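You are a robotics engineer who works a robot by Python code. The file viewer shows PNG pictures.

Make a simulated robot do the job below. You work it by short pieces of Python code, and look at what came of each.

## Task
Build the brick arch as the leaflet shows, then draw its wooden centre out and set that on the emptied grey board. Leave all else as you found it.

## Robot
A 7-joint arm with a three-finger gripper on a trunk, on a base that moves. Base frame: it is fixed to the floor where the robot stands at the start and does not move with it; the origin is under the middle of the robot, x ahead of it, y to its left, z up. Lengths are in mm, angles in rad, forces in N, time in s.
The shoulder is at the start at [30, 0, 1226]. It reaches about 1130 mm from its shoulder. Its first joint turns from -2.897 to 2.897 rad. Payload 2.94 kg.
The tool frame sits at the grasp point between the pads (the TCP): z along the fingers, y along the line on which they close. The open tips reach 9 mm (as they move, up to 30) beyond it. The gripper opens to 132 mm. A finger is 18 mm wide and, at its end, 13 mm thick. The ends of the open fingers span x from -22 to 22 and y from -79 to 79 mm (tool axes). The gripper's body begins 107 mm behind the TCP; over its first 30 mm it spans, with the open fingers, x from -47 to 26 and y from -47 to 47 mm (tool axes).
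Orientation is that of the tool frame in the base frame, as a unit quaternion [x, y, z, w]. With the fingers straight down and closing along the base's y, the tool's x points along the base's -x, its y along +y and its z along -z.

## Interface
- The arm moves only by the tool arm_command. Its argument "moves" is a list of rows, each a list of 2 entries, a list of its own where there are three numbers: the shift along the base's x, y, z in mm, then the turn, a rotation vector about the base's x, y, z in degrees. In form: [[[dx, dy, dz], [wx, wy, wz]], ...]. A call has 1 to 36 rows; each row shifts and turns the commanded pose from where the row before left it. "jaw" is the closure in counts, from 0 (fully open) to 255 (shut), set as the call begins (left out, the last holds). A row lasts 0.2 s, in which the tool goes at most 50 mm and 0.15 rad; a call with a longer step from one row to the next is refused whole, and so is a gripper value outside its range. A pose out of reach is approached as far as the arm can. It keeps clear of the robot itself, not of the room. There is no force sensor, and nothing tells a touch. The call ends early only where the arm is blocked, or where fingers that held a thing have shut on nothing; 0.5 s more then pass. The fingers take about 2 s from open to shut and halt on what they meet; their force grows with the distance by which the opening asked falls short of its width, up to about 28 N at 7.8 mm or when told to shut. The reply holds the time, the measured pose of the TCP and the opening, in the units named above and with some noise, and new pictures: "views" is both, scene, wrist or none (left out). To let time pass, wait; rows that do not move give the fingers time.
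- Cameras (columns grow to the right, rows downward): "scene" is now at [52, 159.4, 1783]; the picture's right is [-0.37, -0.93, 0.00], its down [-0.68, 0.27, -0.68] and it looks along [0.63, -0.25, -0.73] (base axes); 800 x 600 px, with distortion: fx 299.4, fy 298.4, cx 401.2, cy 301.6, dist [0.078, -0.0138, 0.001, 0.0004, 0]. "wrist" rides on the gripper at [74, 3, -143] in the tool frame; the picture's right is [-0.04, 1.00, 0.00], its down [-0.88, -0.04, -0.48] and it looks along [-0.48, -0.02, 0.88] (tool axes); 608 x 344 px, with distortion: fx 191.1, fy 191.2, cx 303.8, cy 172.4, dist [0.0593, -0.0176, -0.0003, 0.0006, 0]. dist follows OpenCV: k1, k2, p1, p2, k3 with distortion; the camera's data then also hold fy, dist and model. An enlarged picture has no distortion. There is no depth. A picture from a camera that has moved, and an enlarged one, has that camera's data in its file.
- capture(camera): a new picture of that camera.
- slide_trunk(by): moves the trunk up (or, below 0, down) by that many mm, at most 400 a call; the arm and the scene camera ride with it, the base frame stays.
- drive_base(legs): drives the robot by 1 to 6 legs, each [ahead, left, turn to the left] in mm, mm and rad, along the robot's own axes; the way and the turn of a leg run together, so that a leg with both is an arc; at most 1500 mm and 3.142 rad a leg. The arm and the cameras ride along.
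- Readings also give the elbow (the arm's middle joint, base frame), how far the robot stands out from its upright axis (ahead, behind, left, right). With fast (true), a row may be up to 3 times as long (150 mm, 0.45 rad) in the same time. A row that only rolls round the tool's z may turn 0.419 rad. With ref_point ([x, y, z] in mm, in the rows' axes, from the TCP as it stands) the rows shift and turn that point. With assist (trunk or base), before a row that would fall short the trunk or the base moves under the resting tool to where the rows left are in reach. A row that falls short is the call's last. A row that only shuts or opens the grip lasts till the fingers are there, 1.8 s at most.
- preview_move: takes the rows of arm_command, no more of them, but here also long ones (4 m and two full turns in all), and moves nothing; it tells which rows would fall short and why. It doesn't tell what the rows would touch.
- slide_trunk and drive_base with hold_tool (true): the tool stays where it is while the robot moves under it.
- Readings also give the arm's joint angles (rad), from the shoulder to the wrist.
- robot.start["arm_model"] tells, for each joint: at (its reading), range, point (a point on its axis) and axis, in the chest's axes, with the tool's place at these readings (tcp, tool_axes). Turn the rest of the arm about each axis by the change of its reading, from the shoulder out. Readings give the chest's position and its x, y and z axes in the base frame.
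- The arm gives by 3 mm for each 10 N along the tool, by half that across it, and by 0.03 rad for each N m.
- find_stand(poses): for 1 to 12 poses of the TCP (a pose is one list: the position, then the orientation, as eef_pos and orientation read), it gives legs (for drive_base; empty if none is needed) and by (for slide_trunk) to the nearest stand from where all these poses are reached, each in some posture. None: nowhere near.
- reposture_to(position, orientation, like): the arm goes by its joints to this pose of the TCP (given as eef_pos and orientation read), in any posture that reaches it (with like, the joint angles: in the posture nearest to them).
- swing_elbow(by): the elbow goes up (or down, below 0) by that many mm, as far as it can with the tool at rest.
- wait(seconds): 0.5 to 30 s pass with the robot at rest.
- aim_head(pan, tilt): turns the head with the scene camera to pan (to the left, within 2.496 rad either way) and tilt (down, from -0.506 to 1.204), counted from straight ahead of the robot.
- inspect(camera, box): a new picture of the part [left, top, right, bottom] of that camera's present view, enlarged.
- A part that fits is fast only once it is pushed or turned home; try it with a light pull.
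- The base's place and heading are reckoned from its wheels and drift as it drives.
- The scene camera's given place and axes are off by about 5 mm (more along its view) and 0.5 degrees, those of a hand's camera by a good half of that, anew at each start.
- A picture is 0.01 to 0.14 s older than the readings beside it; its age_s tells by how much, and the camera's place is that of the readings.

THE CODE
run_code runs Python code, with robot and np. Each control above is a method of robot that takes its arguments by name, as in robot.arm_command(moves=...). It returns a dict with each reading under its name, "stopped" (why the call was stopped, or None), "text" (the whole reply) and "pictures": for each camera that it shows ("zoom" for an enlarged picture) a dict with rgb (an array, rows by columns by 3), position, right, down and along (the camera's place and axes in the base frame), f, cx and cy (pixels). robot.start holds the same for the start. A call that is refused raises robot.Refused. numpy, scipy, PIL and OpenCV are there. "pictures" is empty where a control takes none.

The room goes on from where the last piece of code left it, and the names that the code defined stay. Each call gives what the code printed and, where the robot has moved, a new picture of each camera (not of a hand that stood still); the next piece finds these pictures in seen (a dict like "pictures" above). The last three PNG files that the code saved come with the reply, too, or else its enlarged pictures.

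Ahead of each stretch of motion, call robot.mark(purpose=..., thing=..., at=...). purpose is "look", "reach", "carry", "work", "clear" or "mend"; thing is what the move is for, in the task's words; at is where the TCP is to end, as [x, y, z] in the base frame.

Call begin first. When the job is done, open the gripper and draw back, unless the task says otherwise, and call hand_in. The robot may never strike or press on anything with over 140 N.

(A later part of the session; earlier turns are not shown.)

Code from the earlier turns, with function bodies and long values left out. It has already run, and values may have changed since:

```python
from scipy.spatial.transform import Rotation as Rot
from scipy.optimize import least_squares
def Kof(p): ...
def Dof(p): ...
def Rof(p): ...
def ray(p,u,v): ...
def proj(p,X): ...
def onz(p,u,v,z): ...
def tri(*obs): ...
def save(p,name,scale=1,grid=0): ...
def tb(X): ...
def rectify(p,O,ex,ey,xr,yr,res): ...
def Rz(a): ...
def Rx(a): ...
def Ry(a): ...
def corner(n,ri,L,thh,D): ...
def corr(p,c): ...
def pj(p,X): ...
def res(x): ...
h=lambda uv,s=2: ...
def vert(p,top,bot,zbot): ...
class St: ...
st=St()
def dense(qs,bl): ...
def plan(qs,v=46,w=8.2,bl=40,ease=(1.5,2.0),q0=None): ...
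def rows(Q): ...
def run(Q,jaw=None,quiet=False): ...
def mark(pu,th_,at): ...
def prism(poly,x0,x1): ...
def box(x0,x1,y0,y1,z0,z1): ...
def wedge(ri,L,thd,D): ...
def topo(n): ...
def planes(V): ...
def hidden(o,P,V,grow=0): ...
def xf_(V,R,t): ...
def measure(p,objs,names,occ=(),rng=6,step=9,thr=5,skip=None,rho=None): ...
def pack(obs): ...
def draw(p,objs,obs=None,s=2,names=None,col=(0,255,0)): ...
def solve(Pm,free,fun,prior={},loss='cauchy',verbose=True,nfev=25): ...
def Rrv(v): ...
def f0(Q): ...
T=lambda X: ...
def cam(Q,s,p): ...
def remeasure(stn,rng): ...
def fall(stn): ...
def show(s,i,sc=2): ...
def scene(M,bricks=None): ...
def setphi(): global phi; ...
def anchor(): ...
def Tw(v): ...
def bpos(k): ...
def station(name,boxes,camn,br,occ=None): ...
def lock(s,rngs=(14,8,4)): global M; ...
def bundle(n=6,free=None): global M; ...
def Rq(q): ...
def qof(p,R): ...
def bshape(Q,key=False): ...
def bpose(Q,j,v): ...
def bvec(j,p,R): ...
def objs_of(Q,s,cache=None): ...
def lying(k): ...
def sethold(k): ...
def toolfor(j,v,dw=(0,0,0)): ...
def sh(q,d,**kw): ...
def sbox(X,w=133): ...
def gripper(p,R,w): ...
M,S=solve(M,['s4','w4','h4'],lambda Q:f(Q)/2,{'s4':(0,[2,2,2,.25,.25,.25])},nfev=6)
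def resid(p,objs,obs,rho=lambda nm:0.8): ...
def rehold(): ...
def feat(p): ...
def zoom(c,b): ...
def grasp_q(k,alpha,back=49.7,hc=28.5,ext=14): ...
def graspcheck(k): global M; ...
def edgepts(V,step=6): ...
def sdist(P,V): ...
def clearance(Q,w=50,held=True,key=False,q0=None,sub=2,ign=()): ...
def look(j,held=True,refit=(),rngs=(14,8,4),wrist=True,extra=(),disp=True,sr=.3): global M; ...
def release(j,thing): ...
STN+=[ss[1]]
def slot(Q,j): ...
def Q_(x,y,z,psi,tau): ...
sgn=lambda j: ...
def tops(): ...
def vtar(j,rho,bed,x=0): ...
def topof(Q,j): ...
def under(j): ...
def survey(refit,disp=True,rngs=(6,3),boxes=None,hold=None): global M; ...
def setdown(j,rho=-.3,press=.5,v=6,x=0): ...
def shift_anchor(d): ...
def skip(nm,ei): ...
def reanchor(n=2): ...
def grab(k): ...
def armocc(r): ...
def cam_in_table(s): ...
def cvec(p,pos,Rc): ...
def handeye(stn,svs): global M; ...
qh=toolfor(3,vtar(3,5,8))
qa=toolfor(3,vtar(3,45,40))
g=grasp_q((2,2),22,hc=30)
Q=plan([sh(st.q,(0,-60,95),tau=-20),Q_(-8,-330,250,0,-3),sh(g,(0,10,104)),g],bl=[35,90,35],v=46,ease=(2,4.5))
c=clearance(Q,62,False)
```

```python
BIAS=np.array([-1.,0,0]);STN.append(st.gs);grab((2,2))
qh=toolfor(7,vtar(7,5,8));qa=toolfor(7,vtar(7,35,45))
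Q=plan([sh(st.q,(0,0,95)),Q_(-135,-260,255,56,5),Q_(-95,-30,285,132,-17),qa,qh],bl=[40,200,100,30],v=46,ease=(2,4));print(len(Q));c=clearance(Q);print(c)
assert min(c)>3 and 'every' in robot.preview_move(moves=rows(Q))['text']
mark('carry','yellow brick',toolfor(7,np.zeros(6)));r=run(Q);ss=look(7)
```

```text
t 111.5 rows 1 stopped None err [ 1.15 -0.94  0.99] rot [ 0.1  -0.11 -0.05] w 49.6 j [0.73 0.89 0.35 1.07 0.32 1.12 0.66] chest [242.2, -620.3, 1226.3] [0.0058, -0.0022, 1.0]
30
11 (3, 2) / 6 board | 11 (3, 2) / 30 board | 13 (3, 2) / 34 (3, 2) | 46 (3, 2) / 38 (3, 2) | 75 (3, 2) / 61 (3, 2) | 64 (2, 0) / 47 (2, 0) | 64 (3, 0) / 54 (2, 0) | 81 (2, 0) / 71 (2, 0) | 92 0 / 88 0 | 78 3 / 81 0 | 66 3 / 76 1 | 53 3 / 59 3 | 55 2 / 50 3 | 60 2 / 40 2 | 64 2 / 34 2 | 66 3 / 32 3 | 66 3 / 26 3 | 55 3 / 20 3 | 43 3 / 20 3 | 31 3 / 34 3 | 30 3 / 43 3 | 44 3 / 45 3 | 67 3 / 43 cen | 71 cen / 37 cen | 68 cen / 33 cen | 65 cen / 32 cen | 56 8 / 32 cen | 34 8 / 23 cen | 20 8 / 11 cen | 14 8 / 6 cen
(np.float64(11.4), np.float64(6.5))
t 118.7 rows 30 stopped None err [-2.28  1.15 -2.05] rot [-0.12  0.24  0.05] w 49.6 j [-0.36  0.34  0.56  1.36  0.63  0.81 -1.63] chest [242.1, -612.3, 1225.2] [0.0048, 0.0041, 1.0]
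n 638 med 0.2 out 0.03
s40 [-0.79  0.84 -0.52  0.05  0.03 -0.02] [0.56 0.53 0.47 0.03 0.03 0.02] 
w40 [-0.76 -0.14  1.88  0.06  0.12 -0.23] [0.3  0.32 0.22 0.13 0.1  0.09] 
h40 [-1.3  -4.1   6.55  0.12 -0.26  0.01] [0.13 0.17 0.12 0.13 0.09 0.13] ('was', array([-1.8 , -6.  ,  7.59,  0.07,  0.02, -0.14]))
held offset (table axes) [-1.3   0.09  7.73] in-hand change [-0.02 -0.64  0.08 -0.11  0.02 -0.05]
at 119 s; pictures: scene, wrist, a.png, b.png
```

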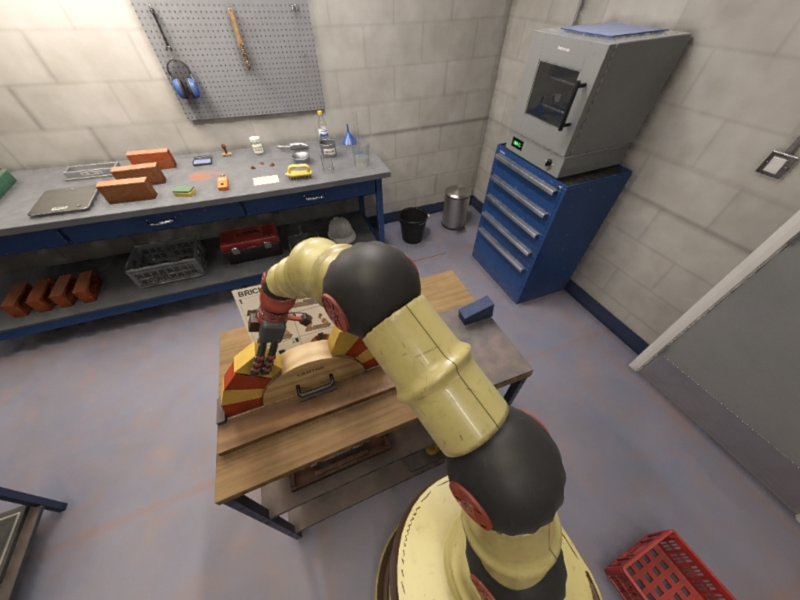

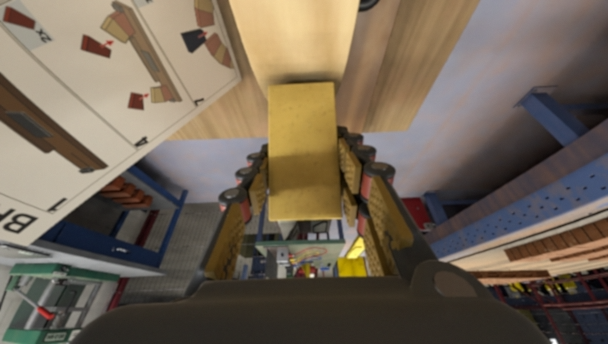

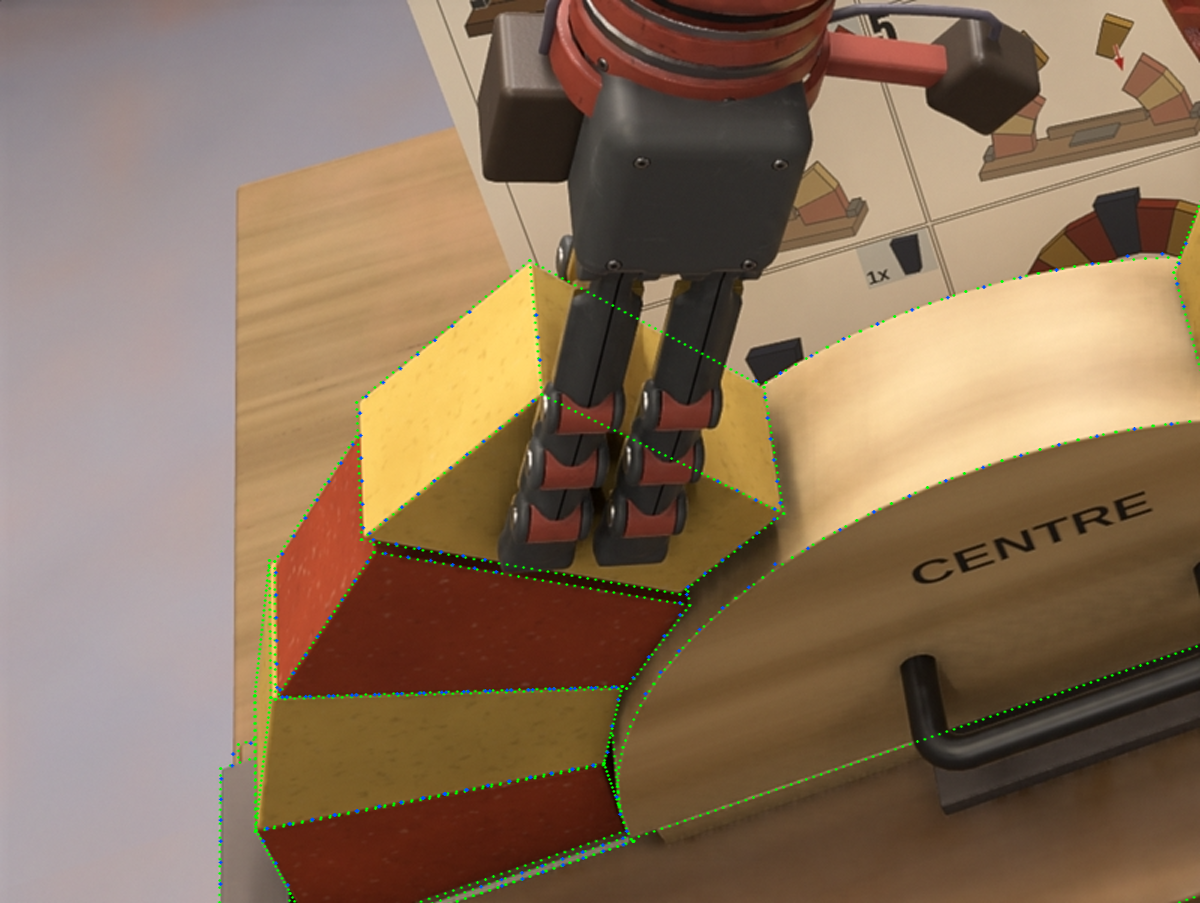

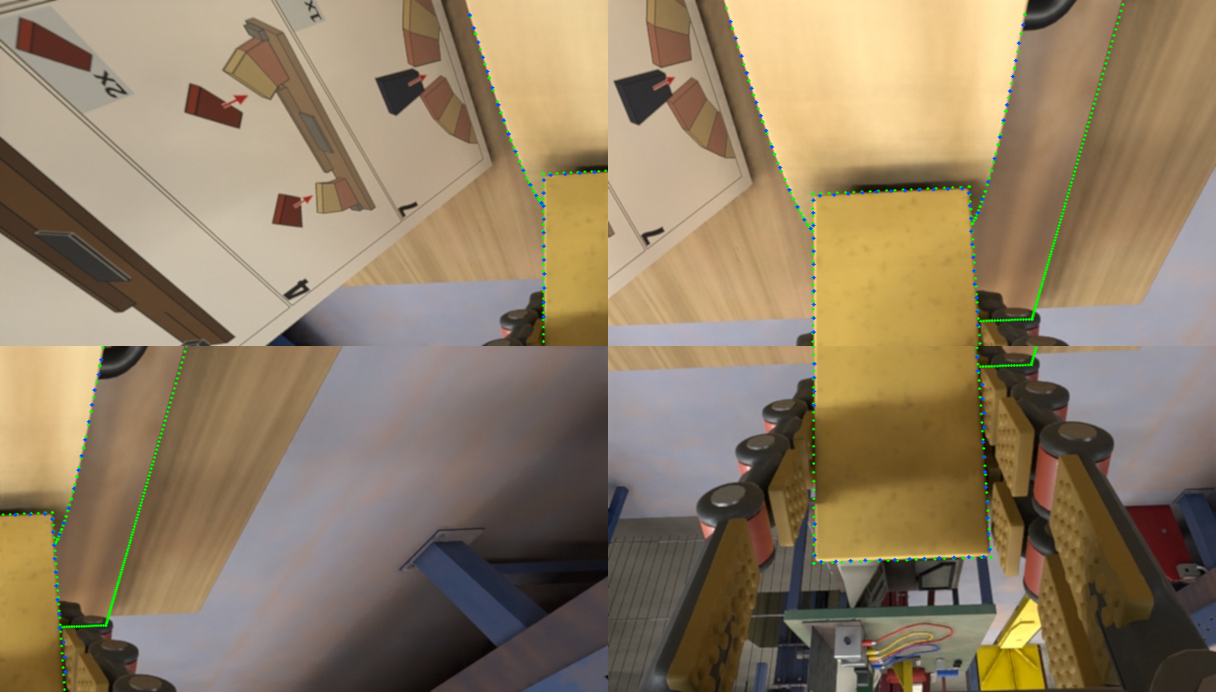

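```python
STN.append(st.ss[1])
if setdown(7,rho=-.7,press=.3,x=-.2):
    release(7,'yellow brick');look(7,held=False,refit=[7]);tops()
```

```text
t 119.7 rows 3 stopped None err [-1.53  0.52 -0.25] rot [-0.09 -0.04  0.18] w 49.6 j [-0.36  0.37  0.52  1.39  0.64  0.79 -1.64] chest [242.3, -612.1, 1225.2] [0.005, 0.0042, 1.0]
n 645 med 0.2 out 0.02
s41 [-0.81  1.08 -1.03  0.07  0.04 -0.02] [0.56 0.55 0.46 0.04 0.03 0.02] 
w41 [ 0.3   0.08  0.59  0.07  0.02 -0.22] [0.29 0.31 0.22 0.13 0.1  0.1 ] 
h41 [-0.34 -0.83 -0.47  0.05 -0.22  0.1 ] [0.13 0.17 0.12 0.13 0.1  0.12] ('was', array([-0.08, -1.65,  0.26, -0.02,  0.04,  0.05]))
held offset (table axes) [-0.34 -0.96  0.05] in-hand change [-0.04 -0.57  0.27 -0.15  0.02 -0.04]
==> x -0.3 rad -0.5 gap 0.9 [ 0.05 -0.22  0.1 ]
t 120.6 rows 1 stopped None err [-1.02  2.66 -1.55] rot [-0.16  0.04  0.21] w 65.7 j [-0.36  0.37  0.52  1.38  0.63  0.8  -1.64] chest [241.6, -612.7, 1225.3] [0.0045, 0.0038, 1.0]
n 603 med 0.2 out 0.03
s42 [-0.77  1.01 -0.88  0.07  0.04 -0.01] [0.56 0.54 0.46 0.04 0.03 0.02] 
w42 [-0.4   1.47  1.07  0.01  0.05 -0.18] [0.29 0.32 0.24 0.14 0.09 0.11] 
b7_42 [-0.26  0.38 -0.81  0.08 -0.22  0.11] [0.12 0.17 0.12 0.14 0.1  0.18] ('was', array([-0.34, -0.83, -0.47,  0.  , -0.22,  0.  ]))
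0 x -0.2 rad -1.0 bed 0.0 top 0.3 rot [ 0.04  0.3  -0.39]
1 x -0.2 rad -0.5 bed 0.3 top 0.5 rot [-0.19  0.17 -0.82]
2 x 0.3 rad -1.6 bed 0.5 top 0.9 rot [-0.26 -0.07 -0.37]
3 x 0.9 rad -0.9 bed 0.9 top 1.2 rot [-0.15 -0.13 -0.07]
7 x -0.3 rad -0.8 bed -0.5 top -0.3 rot [ 0.08 -0.22  0.11]
8 x -0.4 rad -0.9 bed -0.4 top -0.2 rot [-0.11 -0.02 -0.32]
9 x 0.4 rad 0.6 bed -0.2 top -0.4 rot [-0.01 -0.2  -0.02]
10 x 0.5 rad 0.5 bed -0.0 top -0.2 rot [ 0.03 -0.36  0.44]
at 121 s; pictures: scene, wrist, a.png, b.png
```

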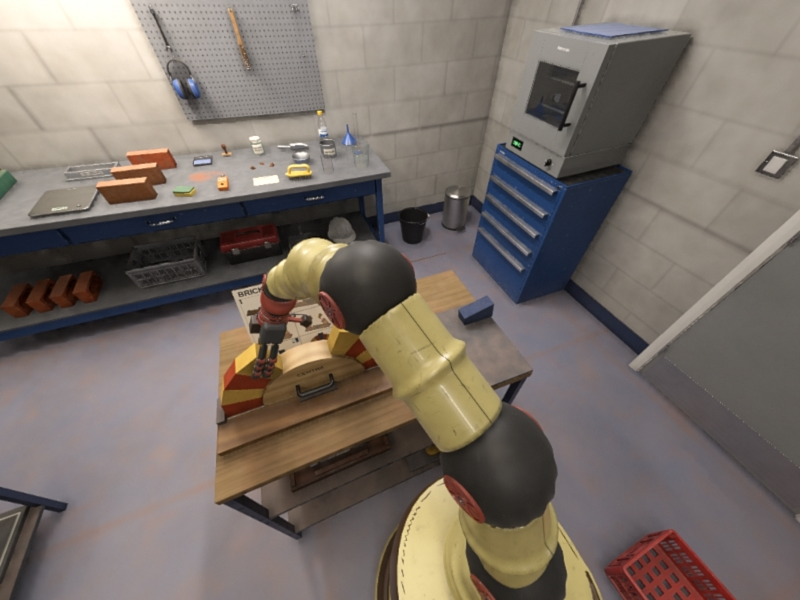

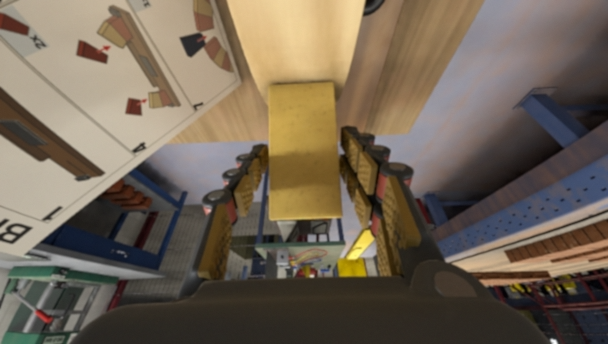

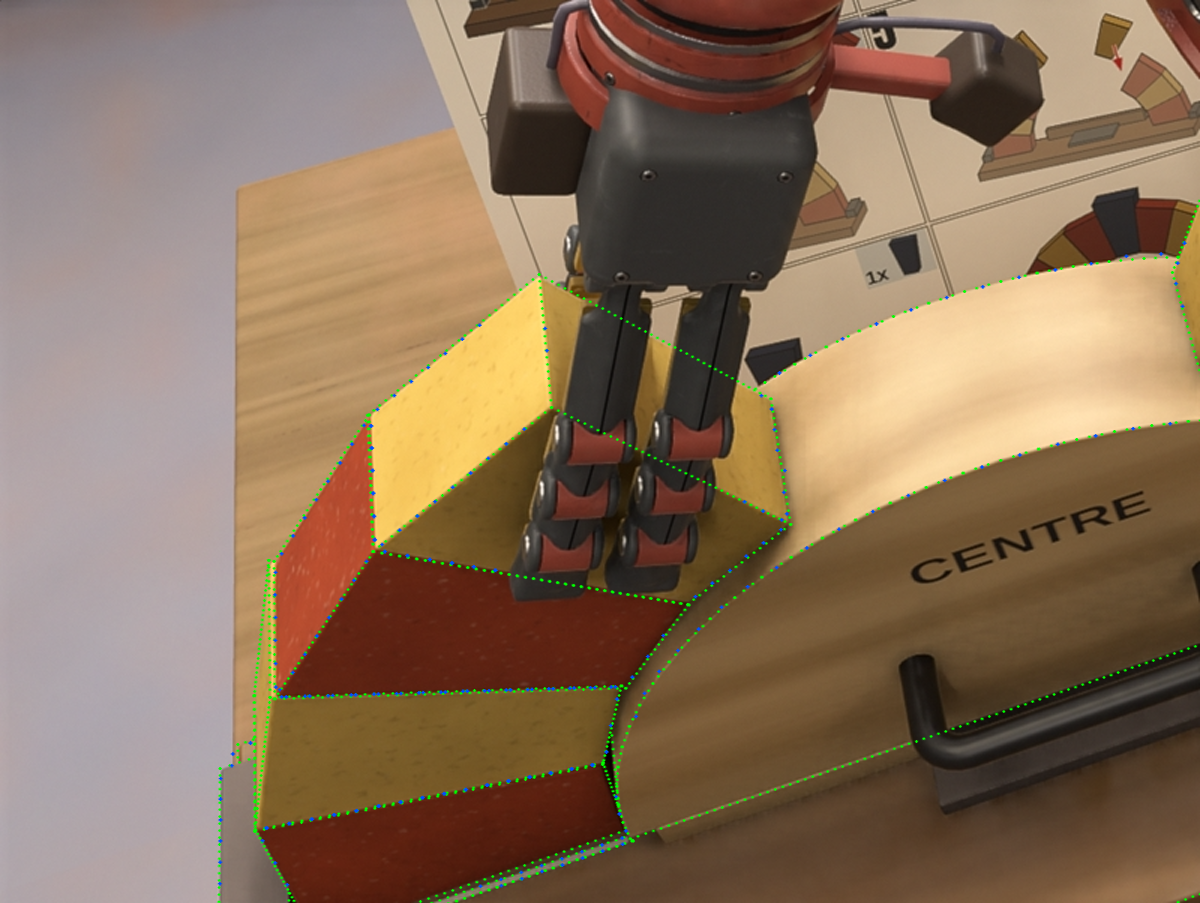

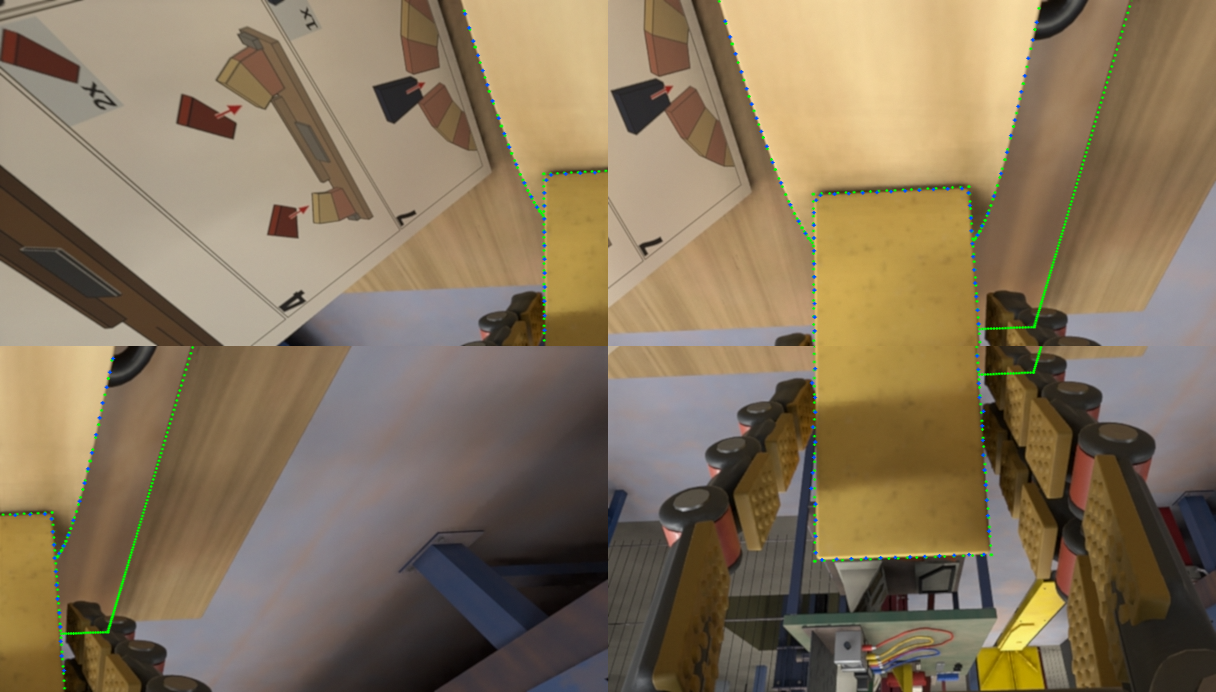

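```python
reanchor(3)
g=grasp_q((2,0),38,hc=34,back=52)
Q=plan([sh(st.q,(0,-12,95),tau=-23),Q_(-60,-10,305,142,-12),Q_(-85,-270,275,55,16),sh(g,(0,-15,108)),g],bl=[28,80,150,35],v=46,ease=(2,4.5));print(len(Q));c=clearance(Q,62,False);print(c)
assert c[0]>2.5 and 'every' in robot.preview_move(moves=rows(Q))['text']
mark('reach','red brick',g);r=run(Q,jaw=132);s=graspcheck((2,0));survey([0,1,2,3,7,8,9,10],disp=False)
```

```text
31
5 7 | 5 7 | 4 7 | 16 7 | 24 7 | 39 7 | 52 7 | 60 3 | 35 3 | 20 3 | 20 3 | 27 3 | 31 3 | 30 3 | 28 3 | 26 3 | 28 2 | 34 2 | 43 2 | 49 3 | 50 1 | 54 3 | 71 1 | 76 0 | 78 0 | 58 (2, 0) | 17 (3, 0) | 5 (2, 0) | 5 (2, 0) | 5 (2, 0) | 3 (2, 0)
(np.float64(3.2), 999)
t 127.9 rows 31 stopped None err [1.85 0.95 1.44] rot [-0.06 -0.1   0.  ] w 62.4 j [0.52 0.69 0.51 1.34 0.66 1.07 0.59] chest [242.6, -618.9, 1225.2] [0.0055, -0.0005, 1.0]
w43 [ 0.04 -1.18  0.37 -0.15 -0.11 -0.01]
brick in camera [ -0.89 -17.27 173.89] in tool [ 0.42 -0.88 21.34]
s44 [-1.06  0.26 -0.07  0.01  0.04 -0.01]
0 x -0.1 rad -1.0 bed 0.0 top 0.3 rot [ 0.03  0.27 -0.41]
1 x -0.1 rad -0.6 bed 0.3 top 0.5 rot [-0.19  0.15 -0.88]
2 x 0.4 rad -1.7 bed 0.5 top 1.0 rot [-0.28 -0.08 -0.78]
3 x 1.0 rad -1.0 bed 1.0 top 1.3 rot [-0.17 -0.14 -0.09]
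7 x -0.6 rad -0.5 bed -0.1 top 0.1 rot [ 0.03 -0.15  0.05]
8 x -0.2 rad -1.0 bed -0.4 top -0.1 rot [ 0.09 -0.07  0.09]
9 x 0.3 rad 0.7 bed -0.1 top -0.3 rot [-0.   -0.2  -0.02]
10 x 0.5 rad 0.5 bed -0.0 top -0.1 rot [ 0.02 -0.36  0.45]
at 128 s; pictures: scene, wrist, a.png
```

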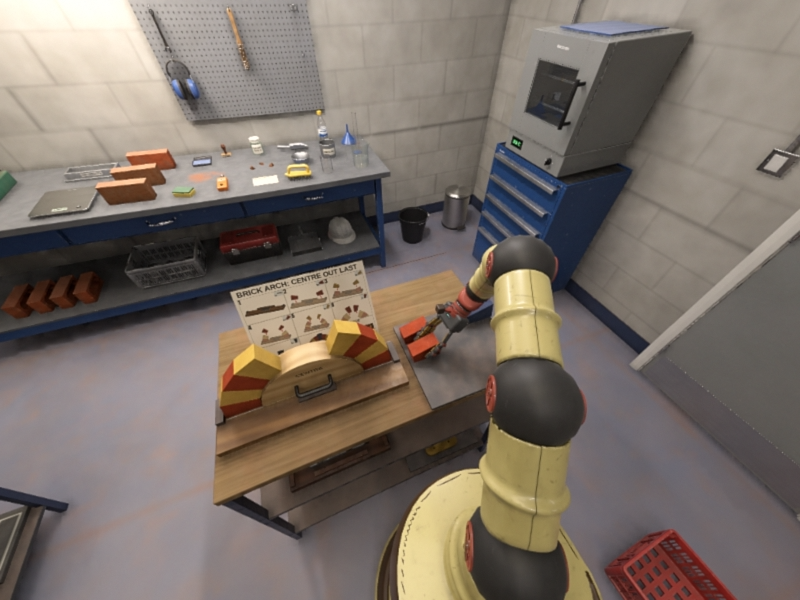

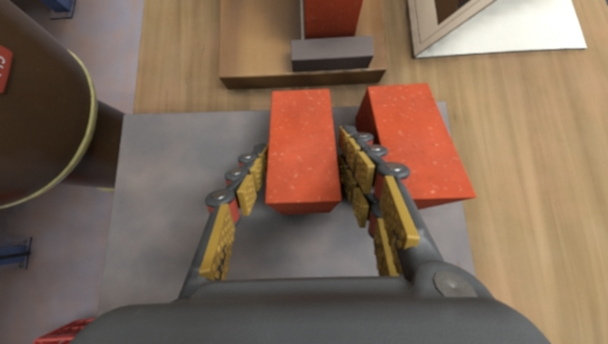

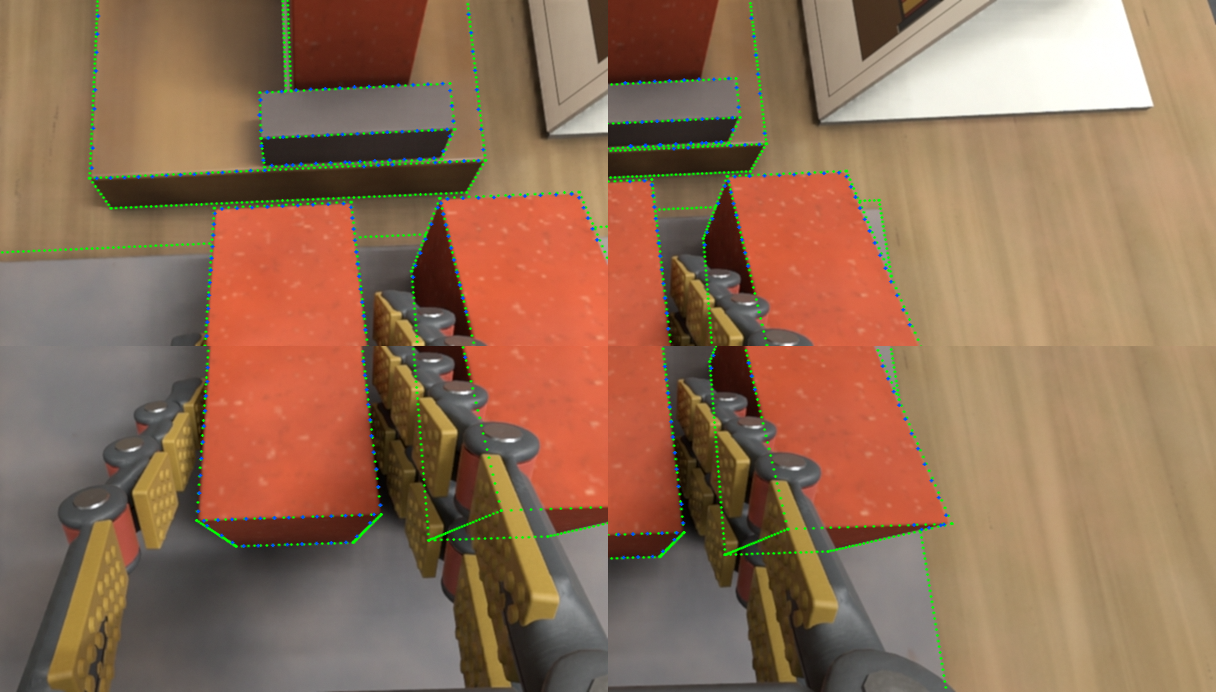

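```python
STN.append(st.gs);grab((2,0))
qh=toolfor(4,vtar(4,6,9));qa=toolfor(4,vtar(4,70,32))
Q=plan([sh(st.q,(0,0,135)),Q_(-10,-215,335,0,0),Q_(0,-70,350,0,-21),qa,qh],bl=[60,90,40,30],v=44,ease=(2,4));print(len(Q));c=clearance(Q);print(c)
assert min(c)>3 and 'every' in robot.preview_move(moves=rows(Q))['text']
```

```text
t 129.4 rows 1 stopped None err [1.87 1.04 1.94] rot [0.22 0.13 0.  ] w 49.7 j [0.52 0.71 0.48 1.35 0.66 1.07 0.59] chest [242.1, -618.5, 1225.2] [0.0051, -0.0002, 1.0]
18
9 (3, 0) / 6 board | 9 (3, 0) / 28 board | 9 (3, 0) / 31 (3, 0) | 47 (3, 0) / 31 (3, 0) | 87 (3, 0) / 65 0 | 88 3 / 63 0 | 79 3 / 55 3 | 75 1 / 48 1 | 81 1 / 51 3 | 70 2 / 45 2 | 68 2 / 39 2 | 58 3 / 31 3 | 47 3 / 23 3 | 39 3 / 28 3 | 32 3 / 24 3 | 23 3 / 15 3 | 17 3 / 10 3 | 15 3 / 7 cen
(np.float64(9.2), np.float64(7.3))
at 129 s; pictures: scene, wrist
```

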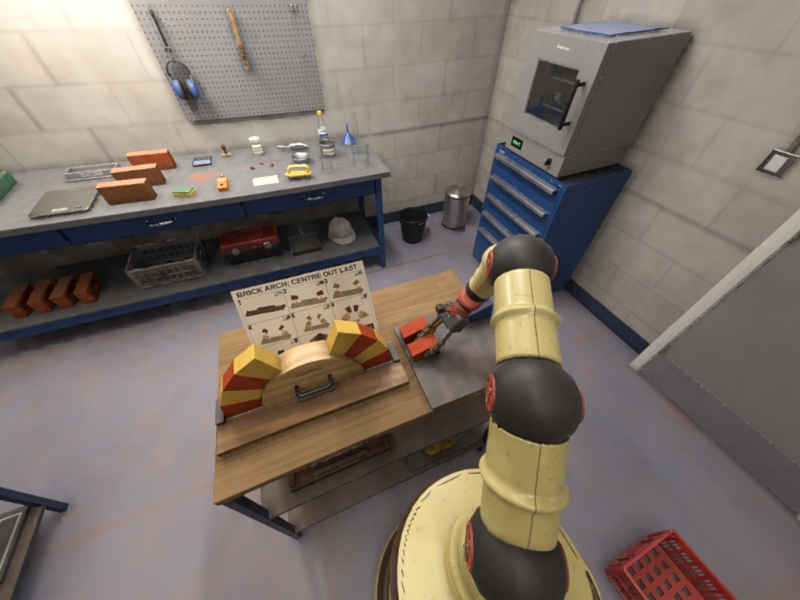

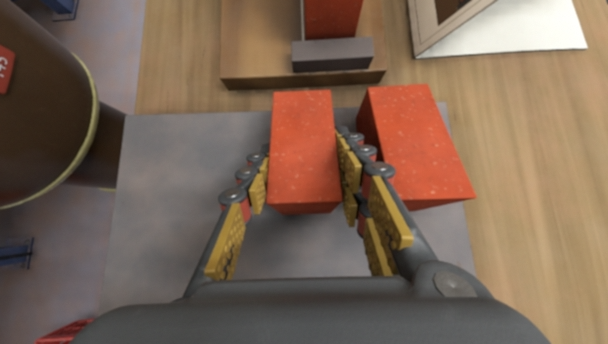

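```python
mark('carry','red brick',toolfor(4,np.zeros(6)));r=run(Q);ss=look(4)
```

```text
t 134.2 rows 18 stopped None err [-0.47 -2.52 -1.37] rot [ 0.27  0.01 -0.01] w 49.7 j [-0.49  0.49  0.33  1.36 -0.44  1.23  2.27] chest [241.5, -613.1, 1225.7] [0.0049, 0.0042, 1.0]
n 493 med 0.23 out 0.02
s45 [-0.78  0.24 -0.01  0.03  0.01 -0.05] [0.65 0.6  0.61 0.04 0.04 0.03] 
w45 [-0.46 -0.98 -0.47 -0.12  0.09 -0.01] [0.64 0.69 0.84 0.08 0.12 0.2 ] 
h45 [-0.02  5.63  5.93 -0.3   0.02 -0.05] [0.27 0.97 0.33 0.11 0.23 0.12] ('was', array([-0.03,  5.5 ,  6.5 ,  0.37,  0.03, -0.1 ]))
held offset (table axes) [-0.02  3.73  7.27] in-hand change [ 0.2   0.05  0.5  -0.56 -0.02  0.02]
at 134 s; pictures: scene, wrist, a.png, b.png
```

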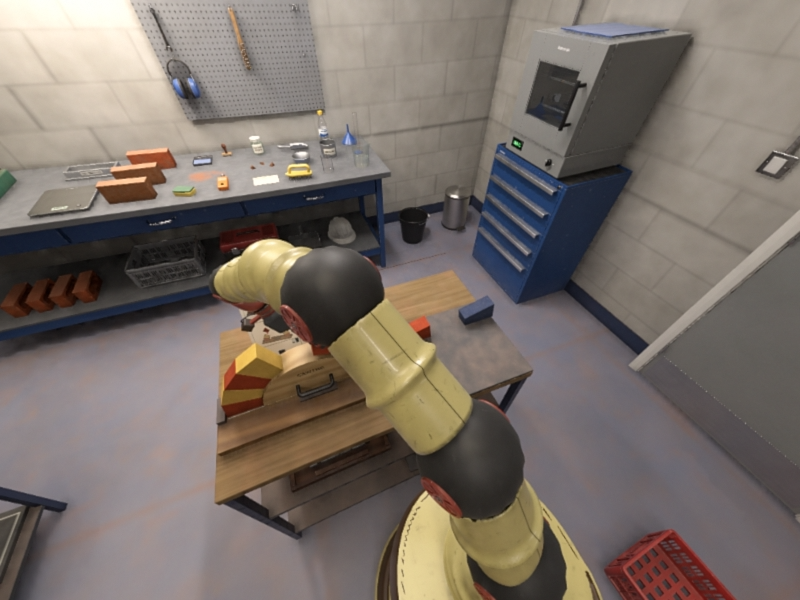

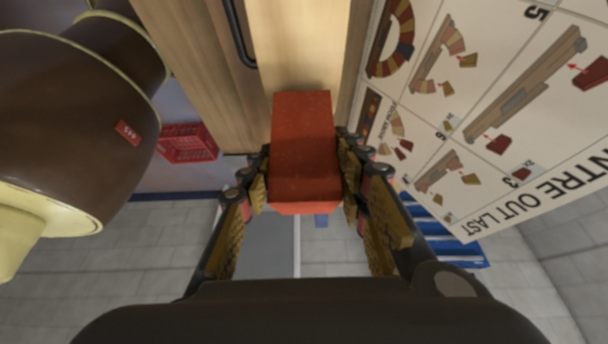

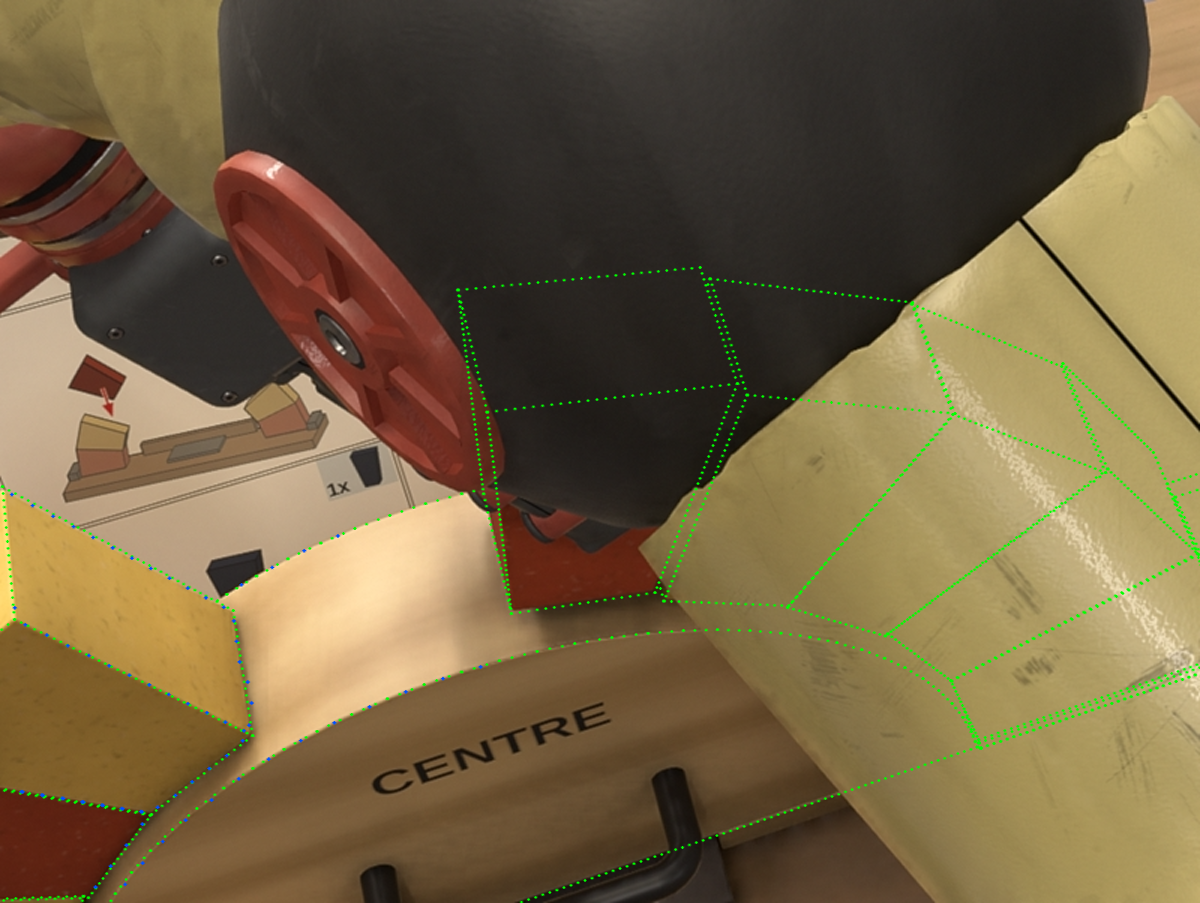

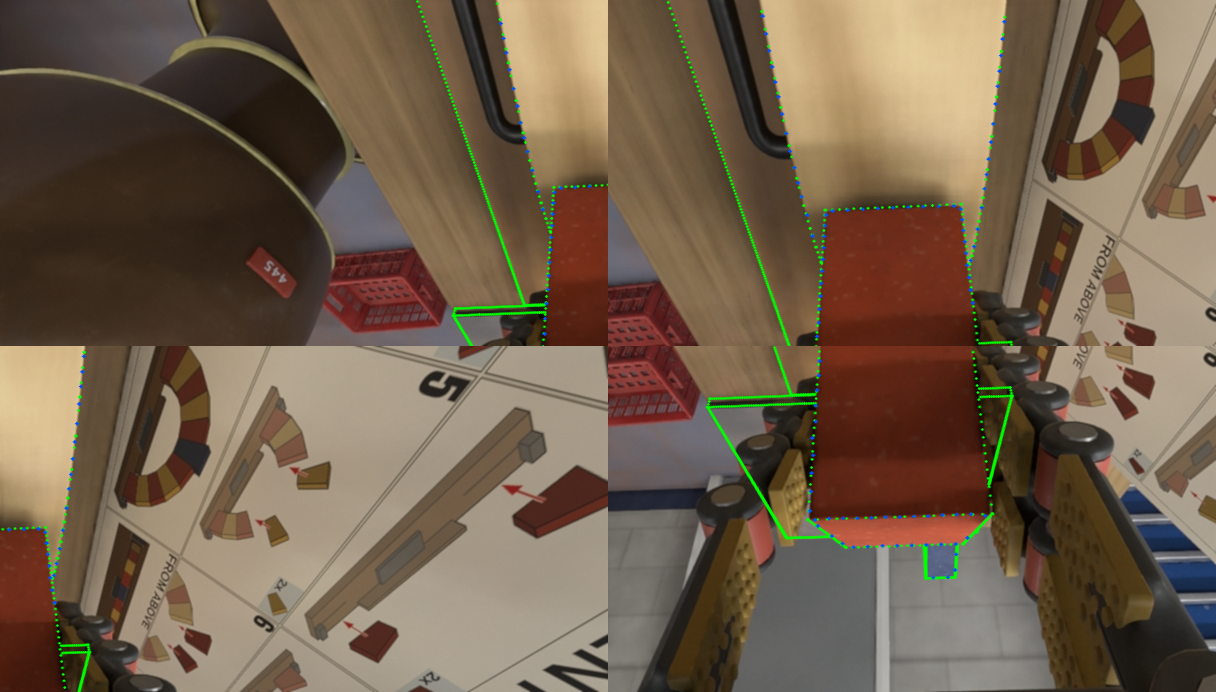

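```python
STN.append(st.ss[1])
def armocc(r):
    am=robot.start['arm_model'];C=np.array(r['chest axes']).T;c=np.array(r['chest position']);R=np.eye(3);t=np.zeros(3);P=[]
    for a,p,q0,q in zip(am['axis'],am['point'],am['at'],r['joint angles']):
        P.append(c+C@(R@np.array(p)+t));Rj=Rot.from_rotvec(np.array(a)*(q-q0)).as_matrix();t=t+R@(np.array(p)-Rj@np.array(p));R=R@Rj
    out=[]
    for a,b,rad in((1,2,62),(2,3,56),(3,5,42)):
        d=P[b]-P[a];L=np.linalg.norm(d);d/=L;y=np.cross([0,0,1.],d);y/=np.linalg.norm(y);aa=np.arange(8)*np.pi/4
        out.append(xf_(prism(np.c_[np.cos(aa),np.sin(aa)]*rad,-rad*.6,L+rad*.6),np.c_[d,y,np.cross(d,y)],P[a]))
    return out
ss=look(4,disp=False)
if setdown(4,rho=-.8,press=.4,x=.3):
    release(4,'red brick');look(4,held=False,refit=[4]);tops()
```

```text
n 507 med 0.23 out 0.02
s46 [-0.86  0.23 -0.02  0.03  0.02 -0.04] [0.64 0.6  0.6  0.04 0.04 0.03] 
w46 [-0.24 -0.65 -0.11 -0.11  0.05 -0.07] [0.6  0.63 0.77 0.08 0.11 0.19] 
h46 [ 0.06  5.21  6.13 -0.3   0.08 -0.07] [0.26 0.88 0.28 0.11 0.22 0.12] ('was', array([-0.03,  5.5 ,  6.5 ,  0.37,  0.03, -0.1 ]))
held offset (table axes) [0.06 3.27 7.35] in-hand change [ 0.2   0.06  0.47 -0.56 -0.02  0.03]
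t 135.9 rows 3 stopped None err [-1.56 -1.3  -1.6 ] rot [-0.03  0.25 -0.16] w 49.7 j [-0.49  0.49  0.34  1.36 -0.44  1.22  2.28] chest [241.6, -612.9, 1225.7] [0.0049, 0.0043, 1.0]
n 515 med 0.23 out 0.02
s47 [-0.71  0.32 -0.12  0.03  0.02 -0.03] [0.64 0.6  0.6  0.04 0.04 0.03] 
w47 [ 0.71 -0.16  0.03 -0.06  0.1   0.05] [0.52 0.36 0.47 0.07 0.11 0.17] 
h47 [ 0.06  1.54 -1.11 -0.34  0.1  -0.06] [0.21 0.5  0.11 0.11 0.2  0.11] ('was', array([-1.15,  2.13, -1.1 ,  0.35,  0.18, -0.11]))
held offset (table axes) [ 0.06  1.8  -0.63] in-hand change [ 0.21  0.11  0.49 -0.62 -0.01  0.02]
==> x 0.1 rad -1.1 gap 0.1 [-0.34  0.1  -0.06]
t 136.8 rows 1 stopped None err [-1.44 -1.73 -2.  ] rot [-0.2   0.11 -0.13] w 65.5 j [-0.49  0.5   0.34  1.36 -0.44  1.22  2.28] chest [240.7, -613.2, 1226.2] [0.0043, 0.0041, 1.0]
n 470 med 0.24 out 0.03
s48 [-0.54  0.22 -0.1   0.02  0.02 -0.03] [0.65 0.6  0.6  0.04 0.04 0.03] 
w48 [ 0.83  0.29 -0.17 -0.04  0.05  0.05] [0.51 0.35 0.46 0.07 0.1  0.17] 
b4_48 [-0.19  0.3  -1.32 -0.23  0.04 -0.15] [0.22 0.49 0.11 0.11 0.2  0.21] ('was', array([ 0.06,  1.54, -1.11,  0.  ,  0.1 ,  0.  ]))
0 x -0.1 rad -1.0 bed 0.0 top 0.3 rot [ 0.03  0.27 -0.41]
1 x -0.1 rad -0.6 bed 0.3 top 0.5 rot [-0.19  0.15 -0.88]
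2 x 0.4 rad -1.7 bed 0.5 top 1.0 rot [-0.28 -0.08 -0.78]
3 x 1.0 rad -1.0 bed 1.0 top 1.3 rot [-0.17 -0.14 -0.09]
4 x -0.2 rad -1.3 bed 0.1 top 0.5 rot [-0.23  0.04 -0.15]
7 x -0.6 rad -0.5 bed -0.1 top 0.1 rot [ 0.03 -0.15  0.05]
8 x -0.2 rad -1.0 bed -0.4 top -0.1 rot [ 0.09 -0.07  0.09]
9 x 0.3 rad 0.7 bed -0.1 top -0.3 rot [-0.   -0.2  -0.02]
10 x 0.5 rad 0.5 bed -0.0 top -0.1 rot [ 0.02 -0.36  0.45]
at 137 s; pictures: scene, wrist, a.png, b.png
```

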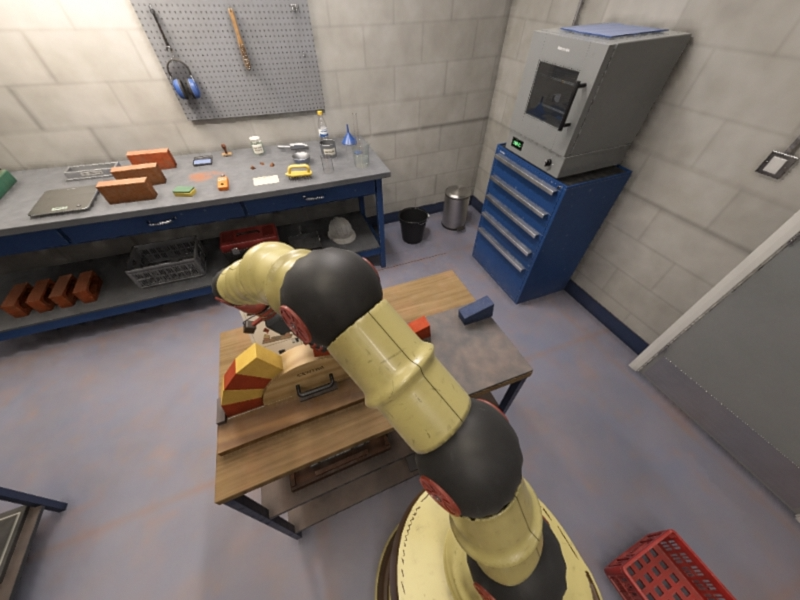

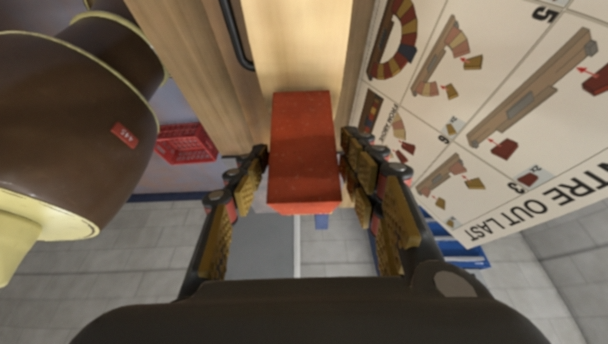

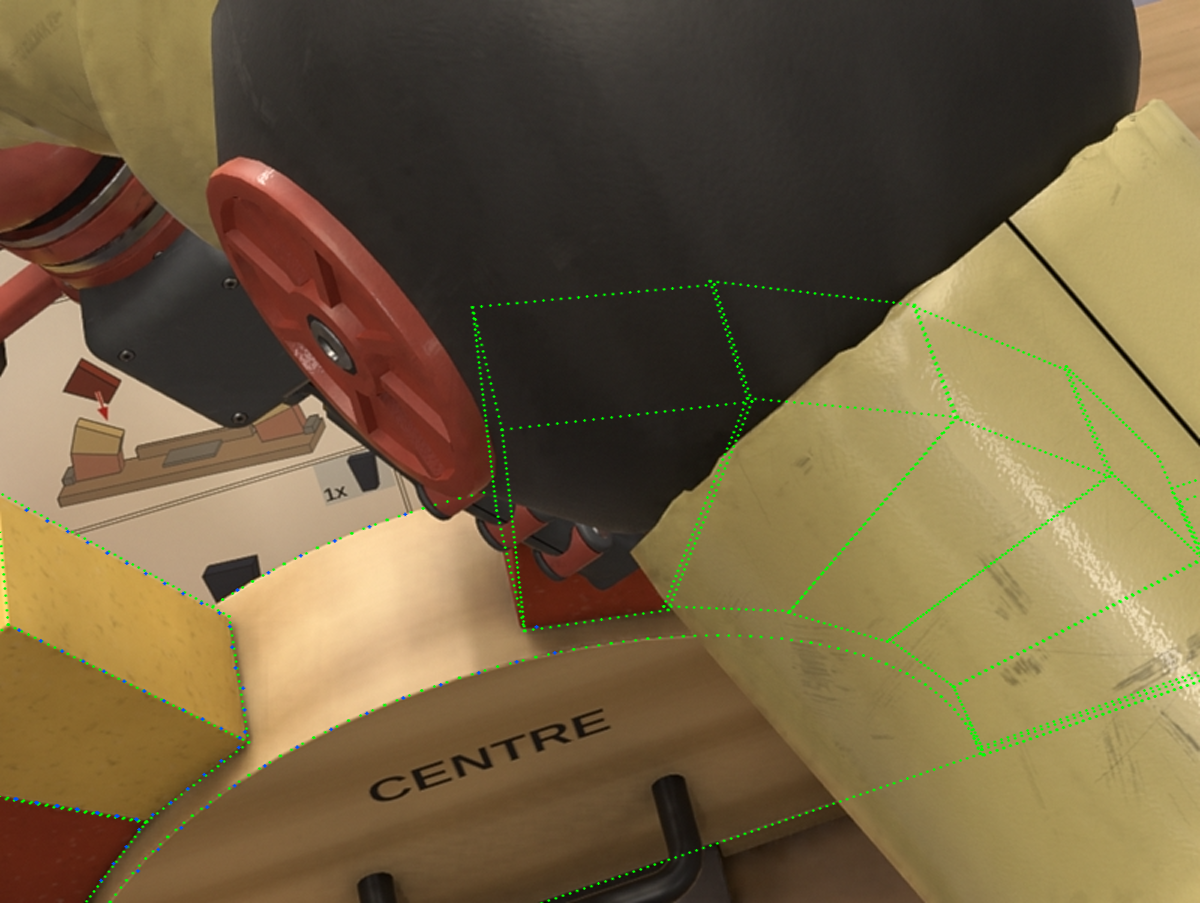

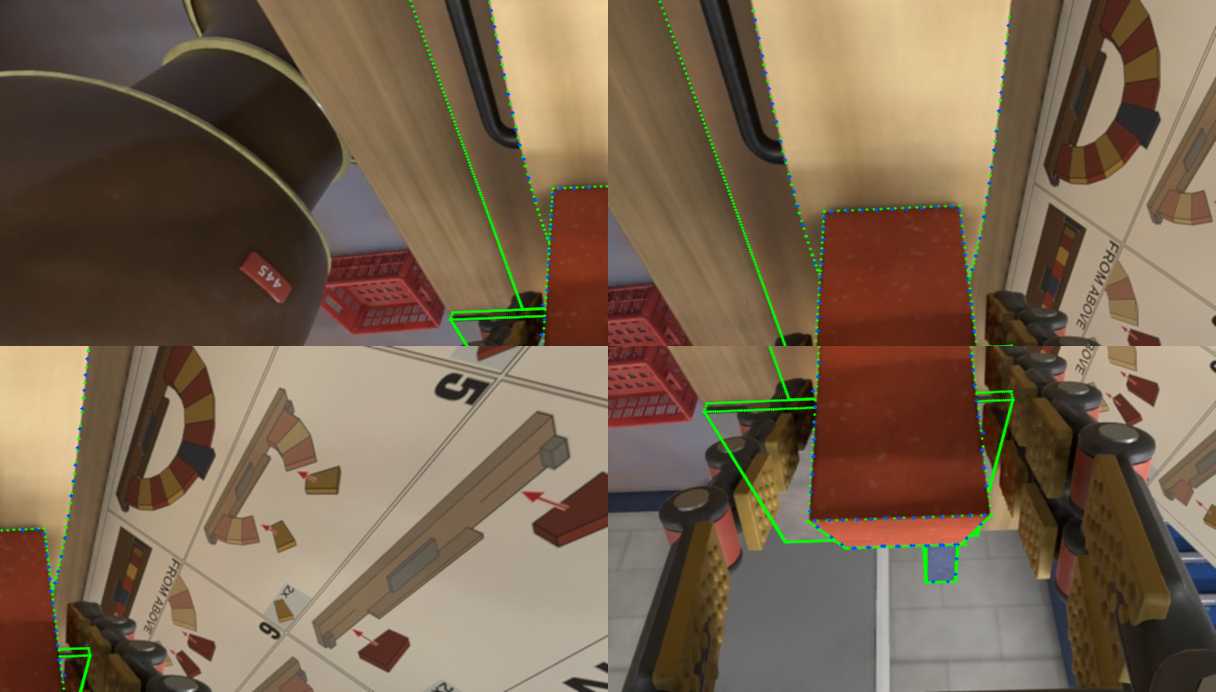

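```python
reanchor(2)
g=grasp_q((3,0),42,hc=34,back=53)
Q=plan([sh(st.q,(0,-30,95),tau=-22),Q_(5,-215,290,0,8),sh(g,(0,-15,112)),g],bl=[35,90,35],v=46,ease=(2,4.5));print(len(Q));c=clearance(Q,65,False);print(c)
assert c[0]>2.5 and 'every' in robot.preview_move(moves=rows(Q))['text']
mark('reach','red brick',g);r=run(Q);s=graspcheck((3,0));survey([0,1,2,3,4,7,8,9,10],disp=True)
```

```text
17
6 4 | 6 4 | 6 4 | 21 4 | 29 3 | 35 4 | 44 2 | 57 3 | 56 1 | 77 1 | 80 0 | 56 (3, 0) | 15 (3, 0) | 6 (3, 0) | 6 (3, 0) | 6 (3, 0) | 3 (3, 0)
(np.float64(3.1), 999)
t 141.2 rows 17 stopped None err [ 0.78 -0.51  0.77] rot [-0.12 -0.15  0.3 ] w 65.5 j [0.49 0.9  0.4  1.1  0.68 1.22 0.68] chest [242.9, -620.0, 1225.5] [0.0061, -0.0005, 1.0]
w49 [ 0.91 -1.55 -0.6  -0.27 -0.03  0.14]
brick in camera [ -0.12 -19.21 173.67] in tool [ 2.21  0.27 22.49]
s50 [-1.05  0.27 -0.29  0.01  0.05 -0.  ]
0 x -0.2 rad -1.0 bed 0.0 top 0.3 rot [ 0.03  0.26 -0.42]
1 x -0.1 rad -0.6 bed 0.3 top 0.5 rot [-0.2   0.15 -0.89]
2 x 0.3 rad -1.7 bed 0.5 top 1.0 rot [-0.27 -0.09 -0.98]
3 x 1.0 rad -1.0 bed 1.0 top 1.3 rot [-0.2  -0.19 -0.07]
4 x 0.0 rad -1.5 bed 1.3 top 1.7 rot [ 0.12 -0.1  -0.3 ]
7 x -0.6 rad -0.5 bed -0.1 top 0.1 rot [ 0.03 -0.13  0.06]
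8 x -0.2 rad -1.0 bed -0.4 top -0.1 rot [ 0.06 -0.03  0.17]
9 x 0.3 rad 0.7 bed -0.2 top -0.3 rot [-0.   -0.2  -0.03]
10 x 0.5 rad 0.5 bed -0.0 top -0.1 rot [ 0.02 -0.36  0.46]
at 141 s; pictures: scene, wrist, a.png, c.png
```

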